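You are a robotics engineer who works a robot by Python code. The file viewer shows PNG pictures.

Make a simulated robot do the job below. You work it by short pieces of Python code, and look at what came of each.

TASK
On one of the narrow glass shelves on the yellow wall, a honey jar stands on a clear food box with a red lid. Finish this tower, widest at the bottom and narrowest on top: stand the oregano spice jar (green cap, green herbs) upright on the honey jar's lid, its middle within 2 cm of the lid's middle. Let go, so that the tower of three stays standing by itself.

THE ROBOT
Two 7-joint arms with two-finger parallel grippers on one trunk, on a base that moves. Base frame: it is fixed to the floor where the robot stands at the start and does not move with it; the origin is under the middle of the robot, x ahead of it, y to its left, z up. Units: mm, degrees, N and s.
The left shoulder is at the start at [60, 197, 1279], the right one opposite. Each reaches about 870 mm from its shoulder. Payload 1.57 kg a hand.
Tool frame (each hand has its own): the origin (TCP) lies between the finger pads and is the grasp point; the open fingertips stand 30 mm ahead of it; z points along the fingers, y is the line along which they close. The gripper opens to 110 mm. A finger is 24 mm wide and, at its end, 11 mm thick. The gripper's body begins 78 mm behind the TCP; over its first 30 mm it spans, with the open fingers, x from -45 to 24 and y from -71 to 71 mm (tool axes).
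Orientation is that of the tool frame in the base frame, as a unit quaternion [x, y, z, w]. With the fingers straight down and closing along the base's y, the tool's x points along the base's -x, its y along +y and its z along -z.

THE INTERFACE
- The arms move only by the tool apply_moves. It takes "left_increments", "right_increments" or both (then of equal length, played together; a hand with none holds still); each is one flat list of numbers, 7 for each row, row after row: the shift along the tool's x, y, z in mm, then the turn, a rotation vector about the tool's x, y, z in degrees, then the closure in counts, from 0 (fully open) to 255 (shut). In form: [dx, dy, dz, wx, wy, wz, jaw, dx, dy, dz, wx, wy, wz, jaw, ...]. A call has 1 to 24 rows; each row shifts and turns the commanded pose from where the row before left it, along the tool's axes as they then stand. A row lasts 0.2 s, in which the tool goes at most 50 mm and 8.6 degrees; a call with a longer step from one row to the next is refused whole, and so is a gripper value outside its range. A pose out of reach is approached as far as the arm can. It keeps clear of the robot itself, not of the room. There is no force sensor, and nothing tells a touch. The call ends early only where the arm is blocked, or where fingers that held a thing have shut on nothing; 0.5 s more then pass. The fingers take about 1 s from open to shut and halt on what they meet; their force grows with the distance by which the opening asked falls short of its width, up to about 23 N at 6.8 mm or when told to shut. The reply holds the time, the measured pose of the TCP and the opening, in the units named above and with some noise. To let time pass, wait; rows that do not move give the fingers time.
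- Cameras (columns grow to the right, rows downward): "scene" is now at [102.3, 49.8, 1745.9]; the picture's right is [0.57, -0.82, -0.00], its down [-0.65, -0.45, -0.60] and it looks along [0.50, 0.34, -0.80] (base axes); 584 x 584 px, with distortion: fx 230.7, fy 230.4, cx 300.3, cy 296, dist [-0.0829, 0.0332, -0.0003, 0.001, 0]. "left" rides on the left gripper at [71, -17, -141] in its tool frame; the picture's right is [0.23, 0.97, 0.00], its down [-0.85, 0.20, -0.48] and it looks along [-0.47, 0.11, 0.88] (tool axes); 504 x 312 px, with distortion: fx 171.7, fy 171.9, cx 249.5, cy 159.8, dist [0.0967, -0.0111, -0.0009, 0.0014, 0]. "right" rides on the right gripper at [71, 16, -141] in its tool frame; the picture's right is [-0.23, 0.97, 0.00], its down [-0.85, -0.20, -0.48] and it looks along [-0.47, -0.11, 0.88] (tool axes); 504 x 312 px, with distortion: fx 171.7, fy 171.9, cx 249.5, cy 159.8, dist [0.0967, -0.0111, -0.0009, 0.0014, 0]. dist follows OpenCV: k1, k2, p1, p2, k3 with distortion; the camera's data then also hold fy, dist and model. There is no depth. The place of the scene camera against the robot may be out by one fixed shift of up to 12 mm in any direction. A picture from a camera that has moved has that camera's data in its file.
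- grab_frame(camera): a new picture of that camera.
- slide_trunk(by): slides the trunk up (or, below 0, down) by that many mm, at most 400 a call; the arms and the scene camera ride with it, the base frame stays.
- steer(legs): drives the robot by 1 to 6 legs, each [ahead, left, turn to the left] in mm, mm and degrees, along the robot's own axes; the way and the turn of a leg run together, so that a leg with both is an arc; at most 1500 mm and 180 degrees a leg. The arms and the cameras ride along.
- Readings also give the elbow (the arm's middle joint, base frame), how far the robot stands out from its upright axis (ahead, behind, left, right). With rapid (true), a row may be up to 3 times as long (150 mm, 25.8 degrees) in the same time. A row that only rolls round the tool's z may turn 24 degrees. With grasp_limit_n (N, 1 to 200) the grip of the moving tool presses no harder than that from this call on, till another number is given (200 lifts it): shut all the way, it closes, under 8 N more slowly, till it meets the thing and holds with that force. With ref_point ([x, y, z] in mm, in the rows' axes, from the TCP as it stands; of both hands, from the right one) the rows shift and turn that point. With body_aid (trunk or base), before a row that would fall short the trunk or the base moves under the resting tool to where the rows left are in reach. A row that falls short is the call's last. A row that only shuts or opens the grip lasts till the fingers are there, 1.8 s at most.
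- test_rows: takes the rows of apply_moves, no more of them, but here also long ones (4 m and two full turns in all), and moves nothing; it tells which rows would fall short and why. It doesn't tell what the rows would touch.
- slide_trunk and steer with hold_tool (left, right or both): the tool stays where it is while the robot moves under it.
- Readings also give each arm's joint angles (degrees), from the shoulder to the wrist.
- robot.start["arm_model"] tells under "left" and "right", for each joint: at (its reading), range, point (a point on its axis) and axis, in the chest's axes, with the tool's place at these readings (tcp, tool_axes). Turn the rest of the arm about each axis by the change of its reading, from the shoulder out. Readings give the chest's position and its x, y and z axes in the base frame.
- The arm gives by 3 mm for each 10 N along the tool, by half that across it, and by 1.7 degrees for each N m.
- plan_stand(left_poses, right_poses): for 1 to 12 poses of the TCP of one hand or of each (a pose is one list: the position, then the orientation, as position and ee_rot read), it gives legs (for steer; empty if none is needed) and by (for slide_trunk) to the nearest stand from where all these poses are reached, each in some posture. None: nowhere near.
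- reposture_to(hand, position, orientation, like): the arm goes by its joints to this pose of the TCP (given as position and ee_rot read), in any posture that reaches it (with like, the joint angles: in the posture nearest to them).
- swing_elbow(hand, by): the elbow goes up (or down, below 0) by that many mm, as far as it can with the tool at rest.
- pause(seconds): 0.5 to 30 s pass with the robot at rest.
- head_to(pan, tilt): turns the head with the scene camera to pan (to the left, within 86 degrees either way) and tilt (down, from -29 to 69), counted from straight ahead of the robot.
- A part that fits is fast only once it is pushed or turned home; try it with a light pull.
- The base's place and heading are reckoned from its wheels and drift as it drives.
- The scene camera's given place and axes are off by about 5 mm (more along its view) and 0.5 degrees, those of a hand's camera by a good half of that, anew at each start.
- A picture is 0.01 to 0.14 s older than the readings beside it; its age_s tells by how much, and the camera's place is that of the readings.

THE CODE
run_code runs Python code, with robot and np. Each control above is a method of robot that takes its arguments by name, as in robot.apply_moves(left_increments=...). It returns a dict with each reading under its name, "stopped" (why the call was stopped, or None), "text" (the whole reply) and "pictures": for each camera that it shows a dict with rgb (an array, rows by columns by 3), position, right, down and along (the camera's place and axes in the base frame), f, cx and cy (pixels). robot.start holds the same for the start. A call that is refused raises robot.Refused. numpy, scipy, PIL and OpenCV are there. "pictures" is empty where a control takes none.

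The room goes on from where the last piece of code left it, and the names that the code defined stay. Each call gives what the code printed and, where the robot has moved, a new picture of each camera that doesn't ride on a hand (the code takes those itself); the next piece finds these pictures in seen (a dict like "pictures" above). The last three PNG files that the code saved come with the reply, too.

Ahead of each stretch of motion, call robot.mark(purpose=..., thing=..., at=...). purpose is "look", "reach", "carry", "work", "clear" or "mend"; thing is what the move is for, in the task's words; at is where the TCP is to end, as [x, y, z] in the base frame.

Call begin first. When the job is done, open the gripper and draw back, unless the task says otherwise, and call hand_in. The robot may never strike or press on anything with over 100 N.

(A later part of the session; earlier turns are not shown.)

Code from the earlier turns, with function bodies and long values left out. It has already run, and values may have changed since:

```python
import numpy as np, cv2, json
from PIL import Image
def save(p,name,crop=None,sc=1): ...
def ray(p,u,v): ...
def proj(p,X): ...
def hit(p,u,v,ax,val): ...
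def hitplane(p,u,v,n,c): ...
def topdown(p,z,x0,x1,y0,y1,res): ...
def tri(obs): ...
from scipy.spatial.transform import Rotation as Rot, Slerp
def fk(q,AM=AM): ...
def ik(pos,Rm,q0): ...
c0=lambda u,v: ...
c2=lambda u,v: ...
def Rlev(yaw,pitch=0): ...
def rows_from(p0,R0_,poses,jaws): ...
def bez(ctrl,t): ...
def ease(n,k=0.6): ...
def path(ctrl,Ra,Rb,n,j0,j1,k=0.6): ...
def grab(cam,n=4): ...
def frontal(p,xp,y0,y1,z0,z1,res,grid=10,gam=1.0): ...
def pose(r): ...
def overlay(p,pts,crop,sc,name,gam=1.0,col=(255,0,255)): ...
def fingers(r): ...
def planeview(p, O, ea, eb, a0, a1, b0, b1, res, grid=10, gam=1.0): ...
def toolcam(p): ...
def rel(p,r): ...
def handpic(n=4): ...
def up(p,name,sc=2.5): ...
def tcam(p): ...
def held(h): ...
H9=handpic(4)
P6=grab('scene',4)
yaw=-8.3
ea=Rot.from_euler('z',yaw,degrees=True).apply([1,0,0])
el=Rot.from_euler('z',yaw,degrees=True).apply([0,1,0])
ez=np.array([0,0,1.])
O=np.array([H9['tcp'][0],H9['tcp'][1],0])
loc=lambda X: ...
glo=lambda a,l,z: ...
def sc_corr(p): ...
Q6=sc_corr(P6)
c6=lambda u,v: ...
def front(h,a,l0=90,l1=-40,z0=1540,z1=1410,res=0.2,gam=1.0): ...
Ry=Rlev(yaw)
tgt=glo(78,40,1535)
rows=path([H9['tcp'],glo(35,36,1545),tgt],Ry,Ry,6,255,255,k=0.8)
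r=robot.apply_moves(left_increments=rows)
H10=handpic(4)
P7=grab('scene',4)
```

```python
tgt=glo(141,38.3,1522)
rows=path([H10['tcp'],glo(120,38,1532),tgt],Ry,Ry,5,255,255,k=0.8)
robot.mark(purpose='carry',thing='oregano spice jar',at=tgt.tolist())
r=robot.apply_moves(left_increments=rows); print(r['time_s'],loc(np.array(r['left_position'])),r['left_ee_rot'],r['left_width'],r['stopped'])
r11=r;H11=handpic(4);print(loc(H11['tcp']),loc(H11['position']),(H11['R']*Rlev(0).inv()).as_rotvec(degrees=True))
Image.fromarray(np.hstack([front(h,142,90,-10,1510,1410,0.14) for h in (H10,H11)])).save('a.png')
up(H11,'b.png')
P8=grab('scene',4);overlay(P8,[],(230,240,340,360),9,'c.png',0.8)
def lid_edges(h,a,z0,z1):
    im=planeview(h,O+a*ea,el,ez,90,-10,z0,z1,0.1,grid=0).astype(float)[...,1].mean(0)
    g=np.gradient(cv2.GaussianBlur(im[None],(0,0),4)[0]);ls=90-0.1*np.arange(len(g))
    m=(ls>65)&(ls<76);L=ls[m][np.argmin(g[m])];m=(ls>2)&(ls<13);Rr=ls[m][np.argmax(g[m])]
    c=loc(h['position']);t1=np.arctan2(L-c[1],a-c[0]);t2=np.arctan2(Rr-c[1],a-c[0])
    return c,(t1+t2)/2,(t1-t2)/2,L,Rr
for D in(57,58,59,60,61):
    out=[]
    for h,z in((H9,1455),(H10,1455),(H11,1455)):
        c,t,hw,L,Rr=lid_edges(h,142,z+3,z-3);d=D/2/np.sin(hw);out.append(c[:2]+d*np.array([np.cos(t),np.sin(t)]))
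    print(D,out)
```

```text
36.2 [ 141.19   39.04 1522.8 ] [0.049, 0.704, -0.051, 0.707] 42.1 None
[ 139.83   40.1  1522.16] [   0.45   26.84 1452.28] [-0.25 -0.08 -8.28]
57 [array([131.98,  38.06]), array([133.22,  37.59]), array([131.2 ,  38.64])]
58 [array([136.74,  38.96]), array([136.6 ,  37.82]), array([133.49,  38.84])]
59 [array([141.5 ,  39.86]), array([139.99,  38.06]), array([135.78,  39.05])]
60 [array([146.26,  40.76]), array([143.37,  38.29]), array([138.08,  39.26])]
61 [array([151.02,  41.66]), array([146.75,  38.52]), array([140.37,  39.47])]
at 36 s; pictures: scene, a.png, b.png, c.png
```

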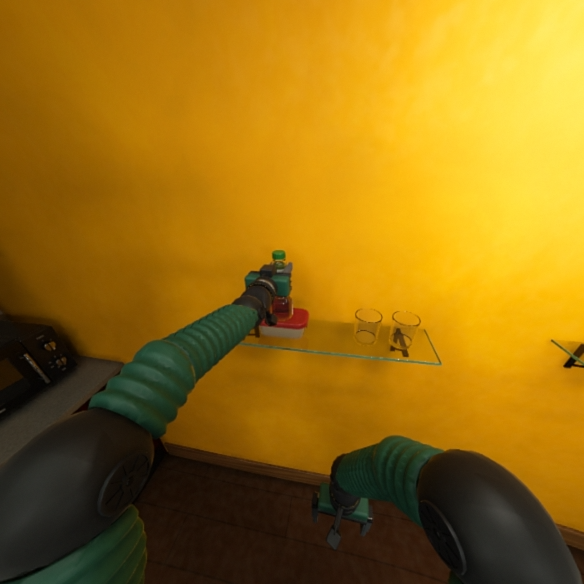

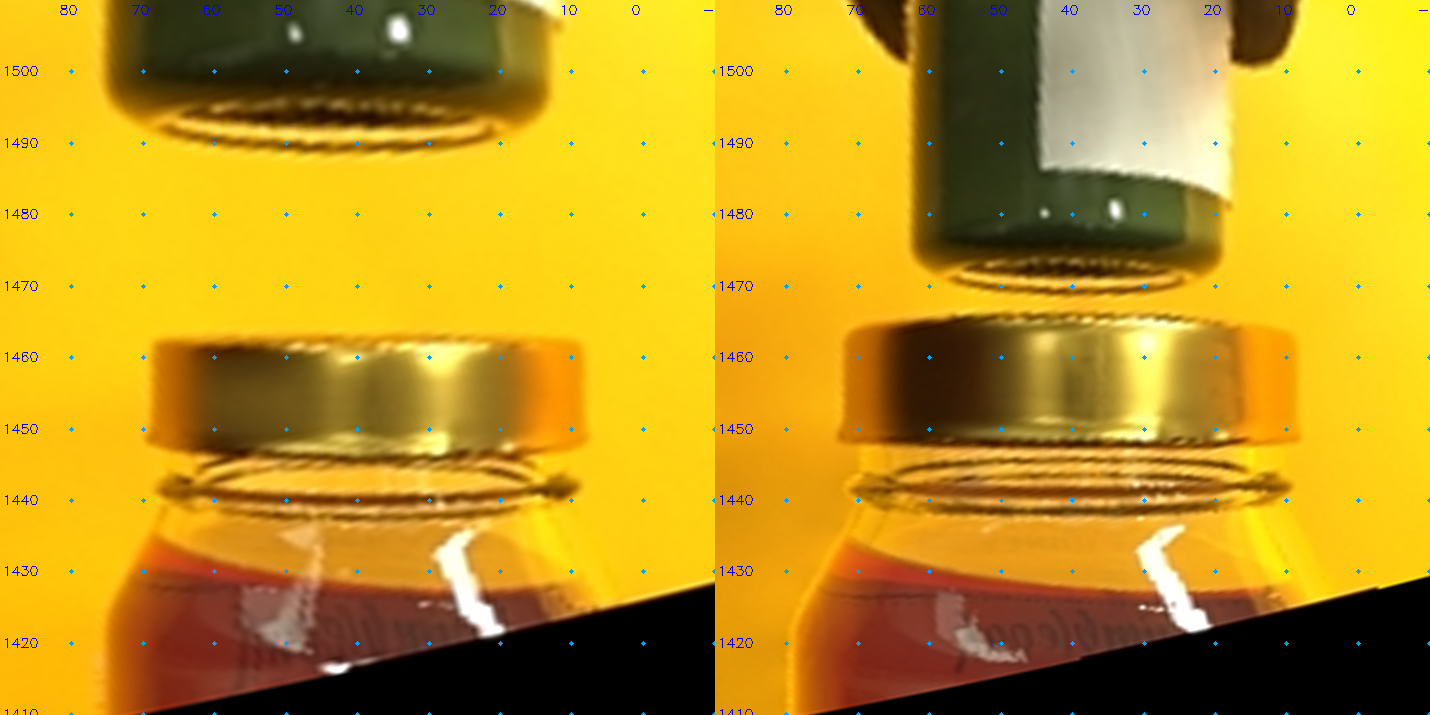

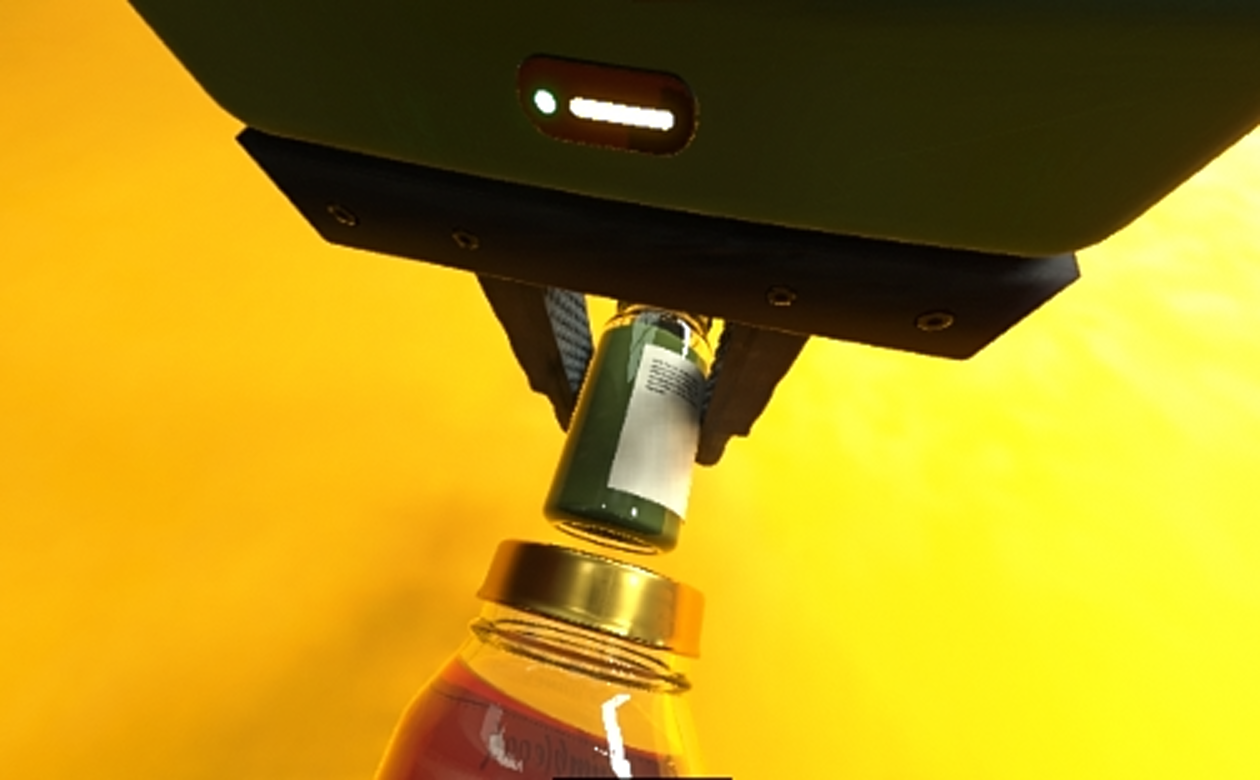

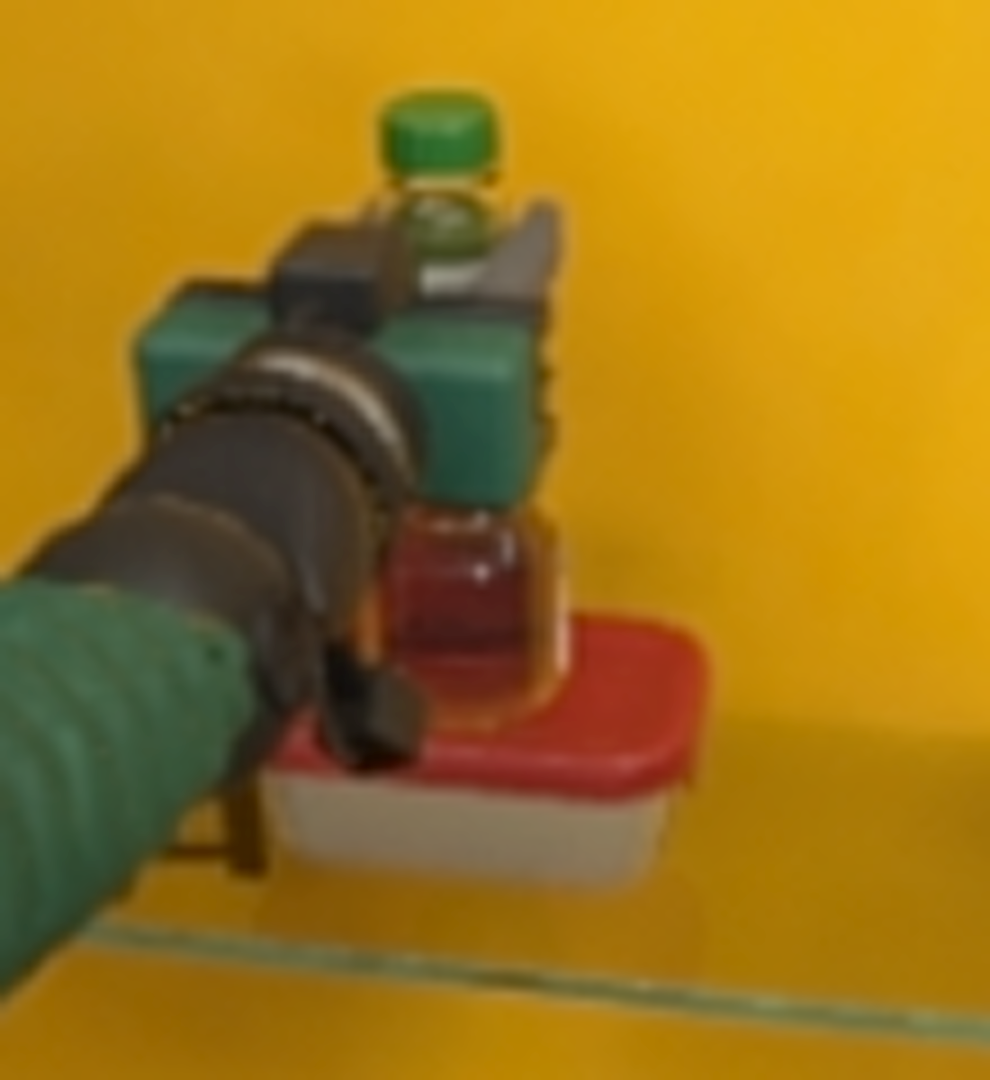

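```python
robot.mark(purpose='carry',thing='oregano spice jar',at=glo(133,38.7,1513.3).tolist())
r=robot.apply_moves(left_increments=[2.5,-0.7,-4,0,0,0,255, 2.5,-0.5,-3.3,0,0,0,255, 2,0,0,0,0,0,255, 1.3,0,0,0,0,0,255, 0.7,0,0,0,0,0,255])
print(r['time_s'],loc(np.array(r['left_position'])),r['left_ee_rot'],r['left_width'],r['stopped'])
r12=r;H12=handpic(4);print(loc(H12['tcp']),loc(H12['position']),(H12['R']*Rlev(0).inv()).as_rotvec(degrees=True))
def held2(h,z=-27): return planeview(tcam(h),[0,0,z],[0,1,0],[-1,0,0],40,-40,-20,-90,0.11)
Image.fromarray(np.hstack([held2(H11,-34),held2(H12)])).save('a.png')
up(H12,'b.png')
```

```text
37.5 [ 133.24   35.35 1514.7 ] [0.049, 0.703, -0.05, 0.707] 42.1 None
[ 131.59   37.06 1515.05] [  -7.5    23.76 1444.61] [-0.05 -0.31 -8.15]
at 38 s; pictures: scene, a.png, b.png
```

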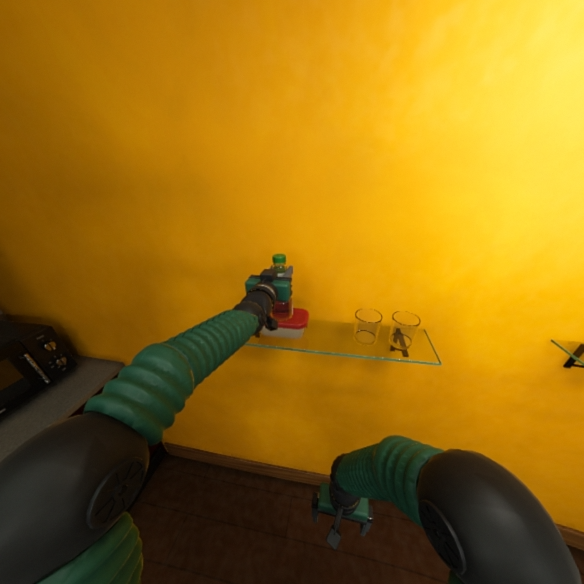

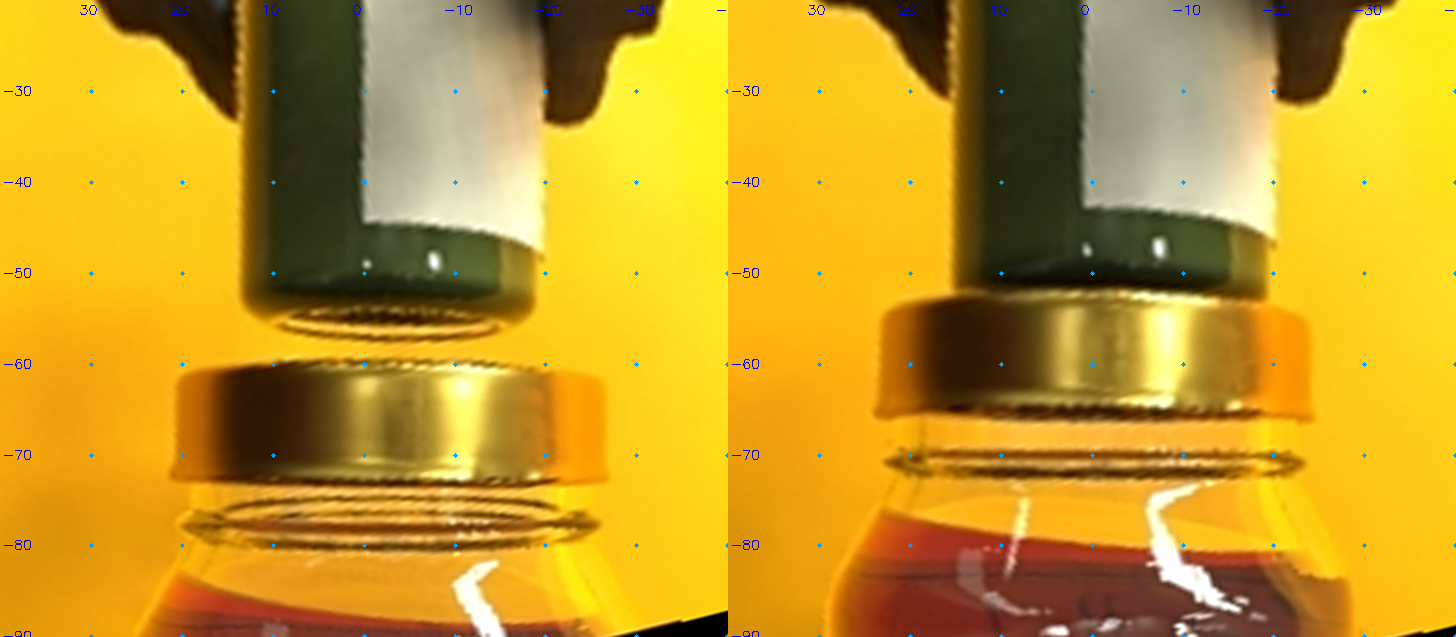

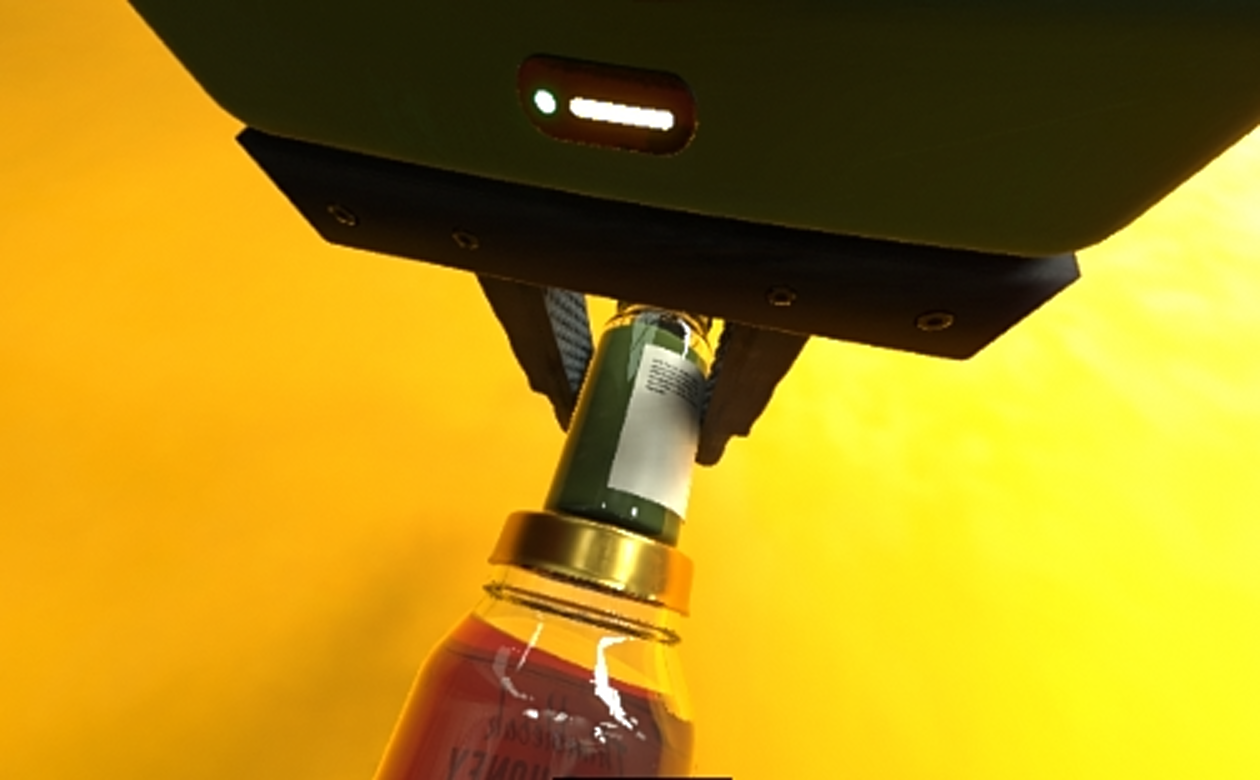

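```python
robot.mark(purpose='clear',thing='oregano spice jar',at=glo(133,37,1514).tolist())
r=robot.apply_moves(left_increments=[0,0,0,0,0,0,90])
print(r['time_s'],loc(np.array(r['left_position'])),r['left_ee_rot'],r['left_width'],r['stopped'])
H13=handpic(2);up(H13,'b.png')
```

```text
38.3 [ 133.08   35.73 1514.  ] [0.049, 0.705, -0.05, 0.706] 70.9 None
at 38 s; pictures: scene, b.png
```

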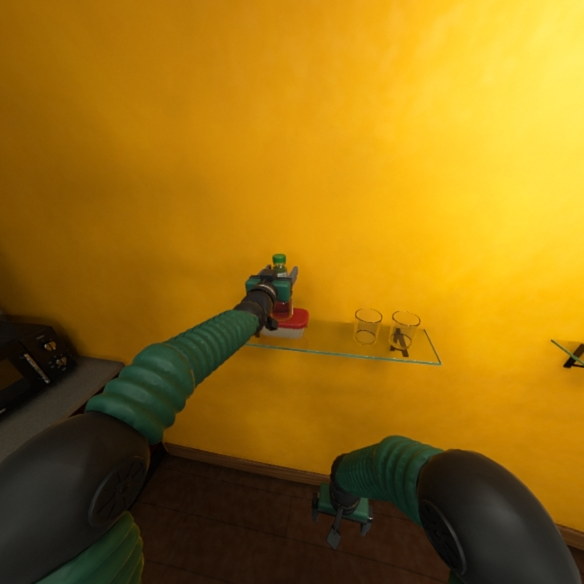

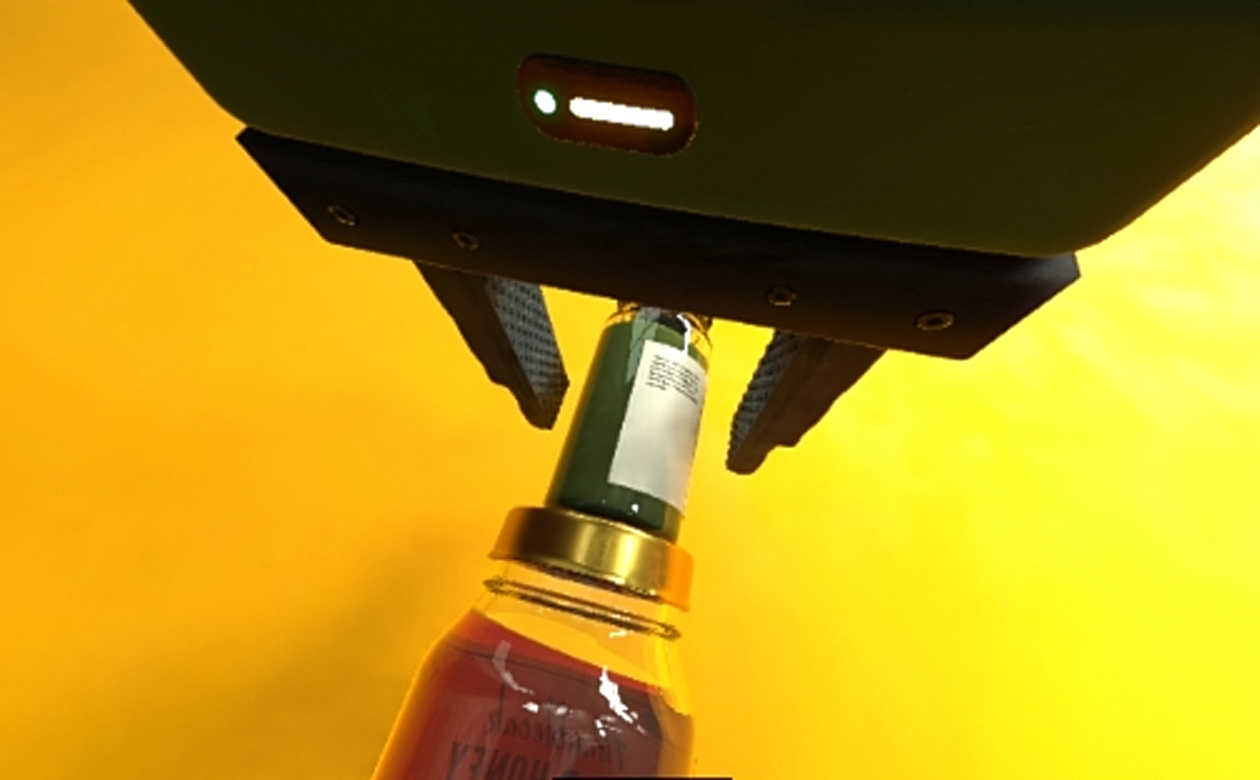

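```python
p0=glo(133,36,1514);tgt=glo(-30,85,1460)
rows=path([p0,glo(50,36,1514),glo(0,36,1510),tgt],Ry,Ry,8,60,0,k=0.8)
robot.mark(purpose='clear',thing='oregano spice jar',at=tgt.tolist())
r=robot.apply_moves(left_increments=rows)
print(r['time_s'],loc(np.array(r['left_position'])),r['left_ee_rot'],r['left_width'],r['stopped'])
H14=handpic(4);up(H14,'b.png');print(loc(H14['position']))
Image.fromarray(front(H14,133,130,-50,1590,1330,0.25)).save('a.png')
P9=grab('scene',4);overlay(P9,[],(220,235,450,375),6,'c.png',0.8)
```

```text
40.3 [ -31.35   85.01 1460.1 ] [0.049, 0.704, -0.052, 0.707] 108.3 None
[-168.71   71.7  1391.18]
at 40 s; pictures: scene, b.png, a.png, c.png
```

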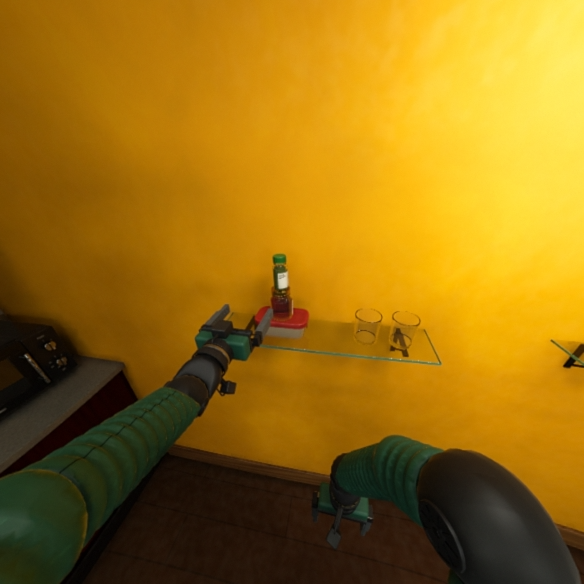

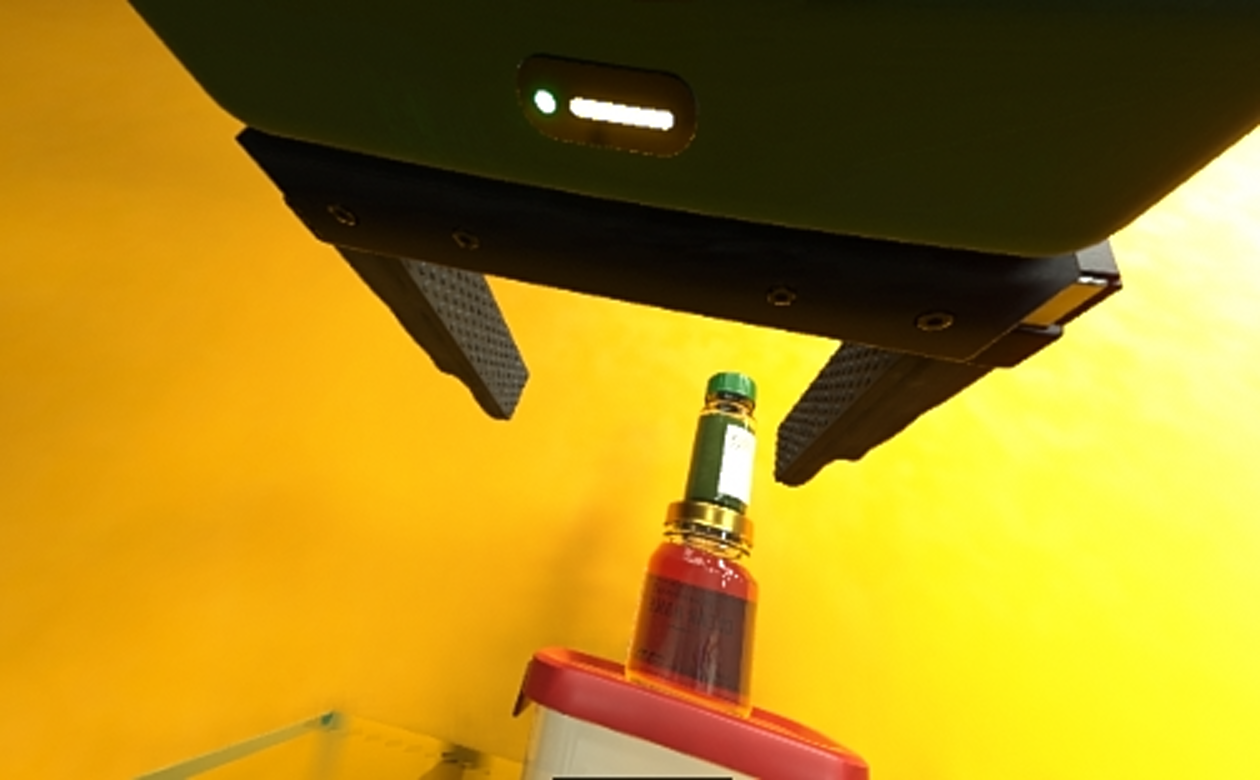

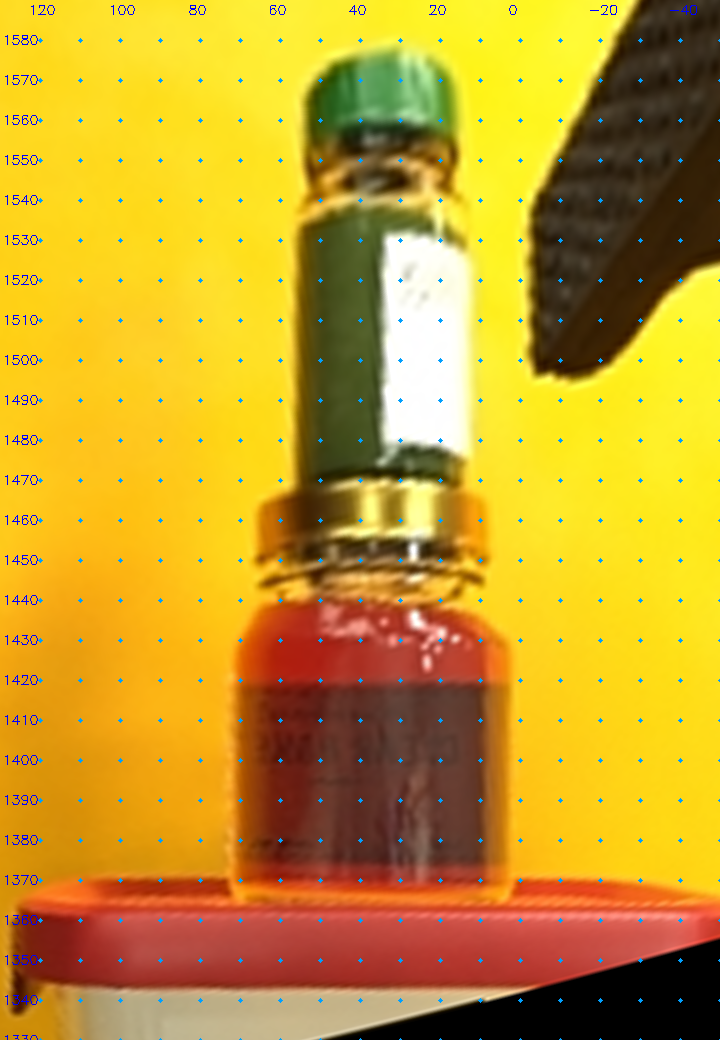

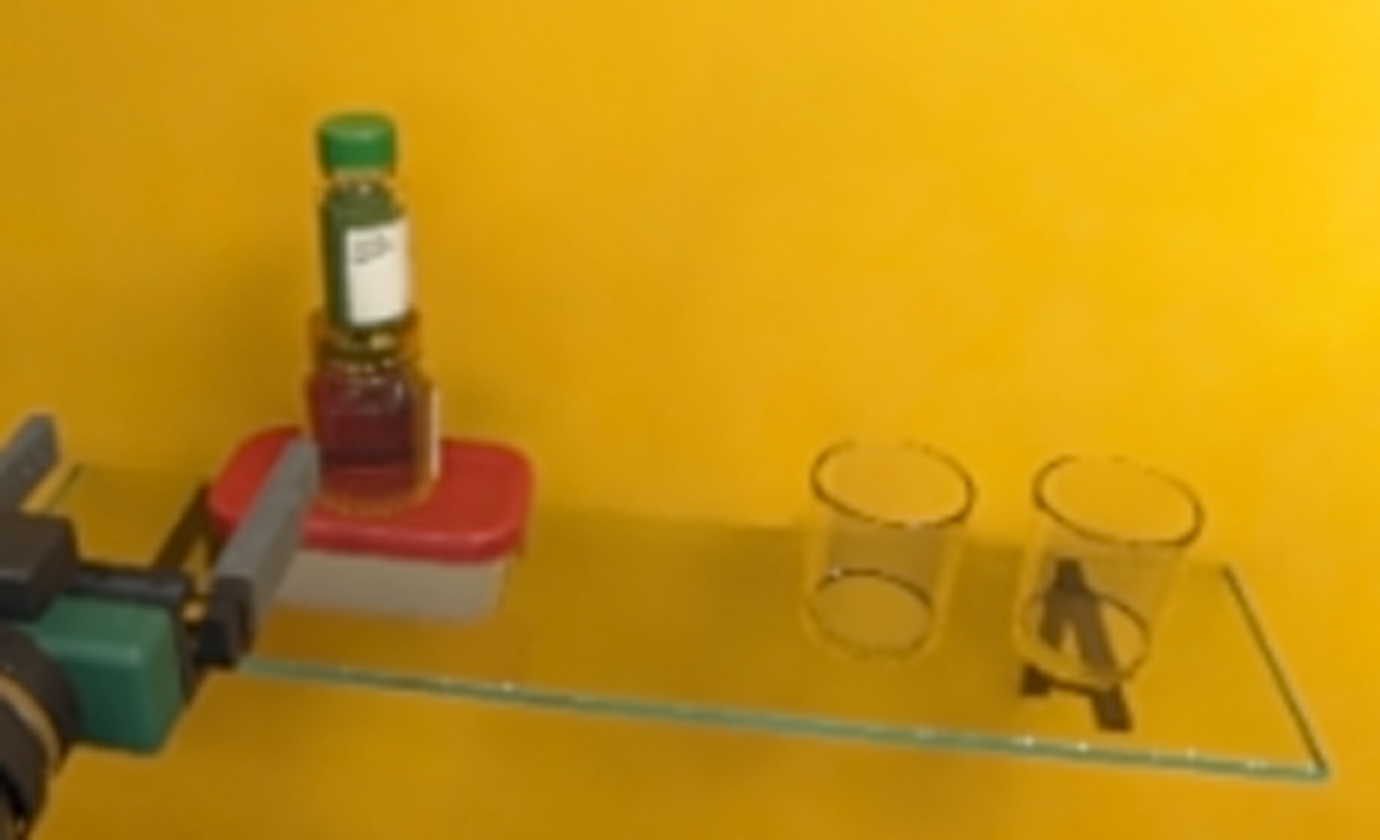

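Request:
hand_in()

```text
Handed in.
```

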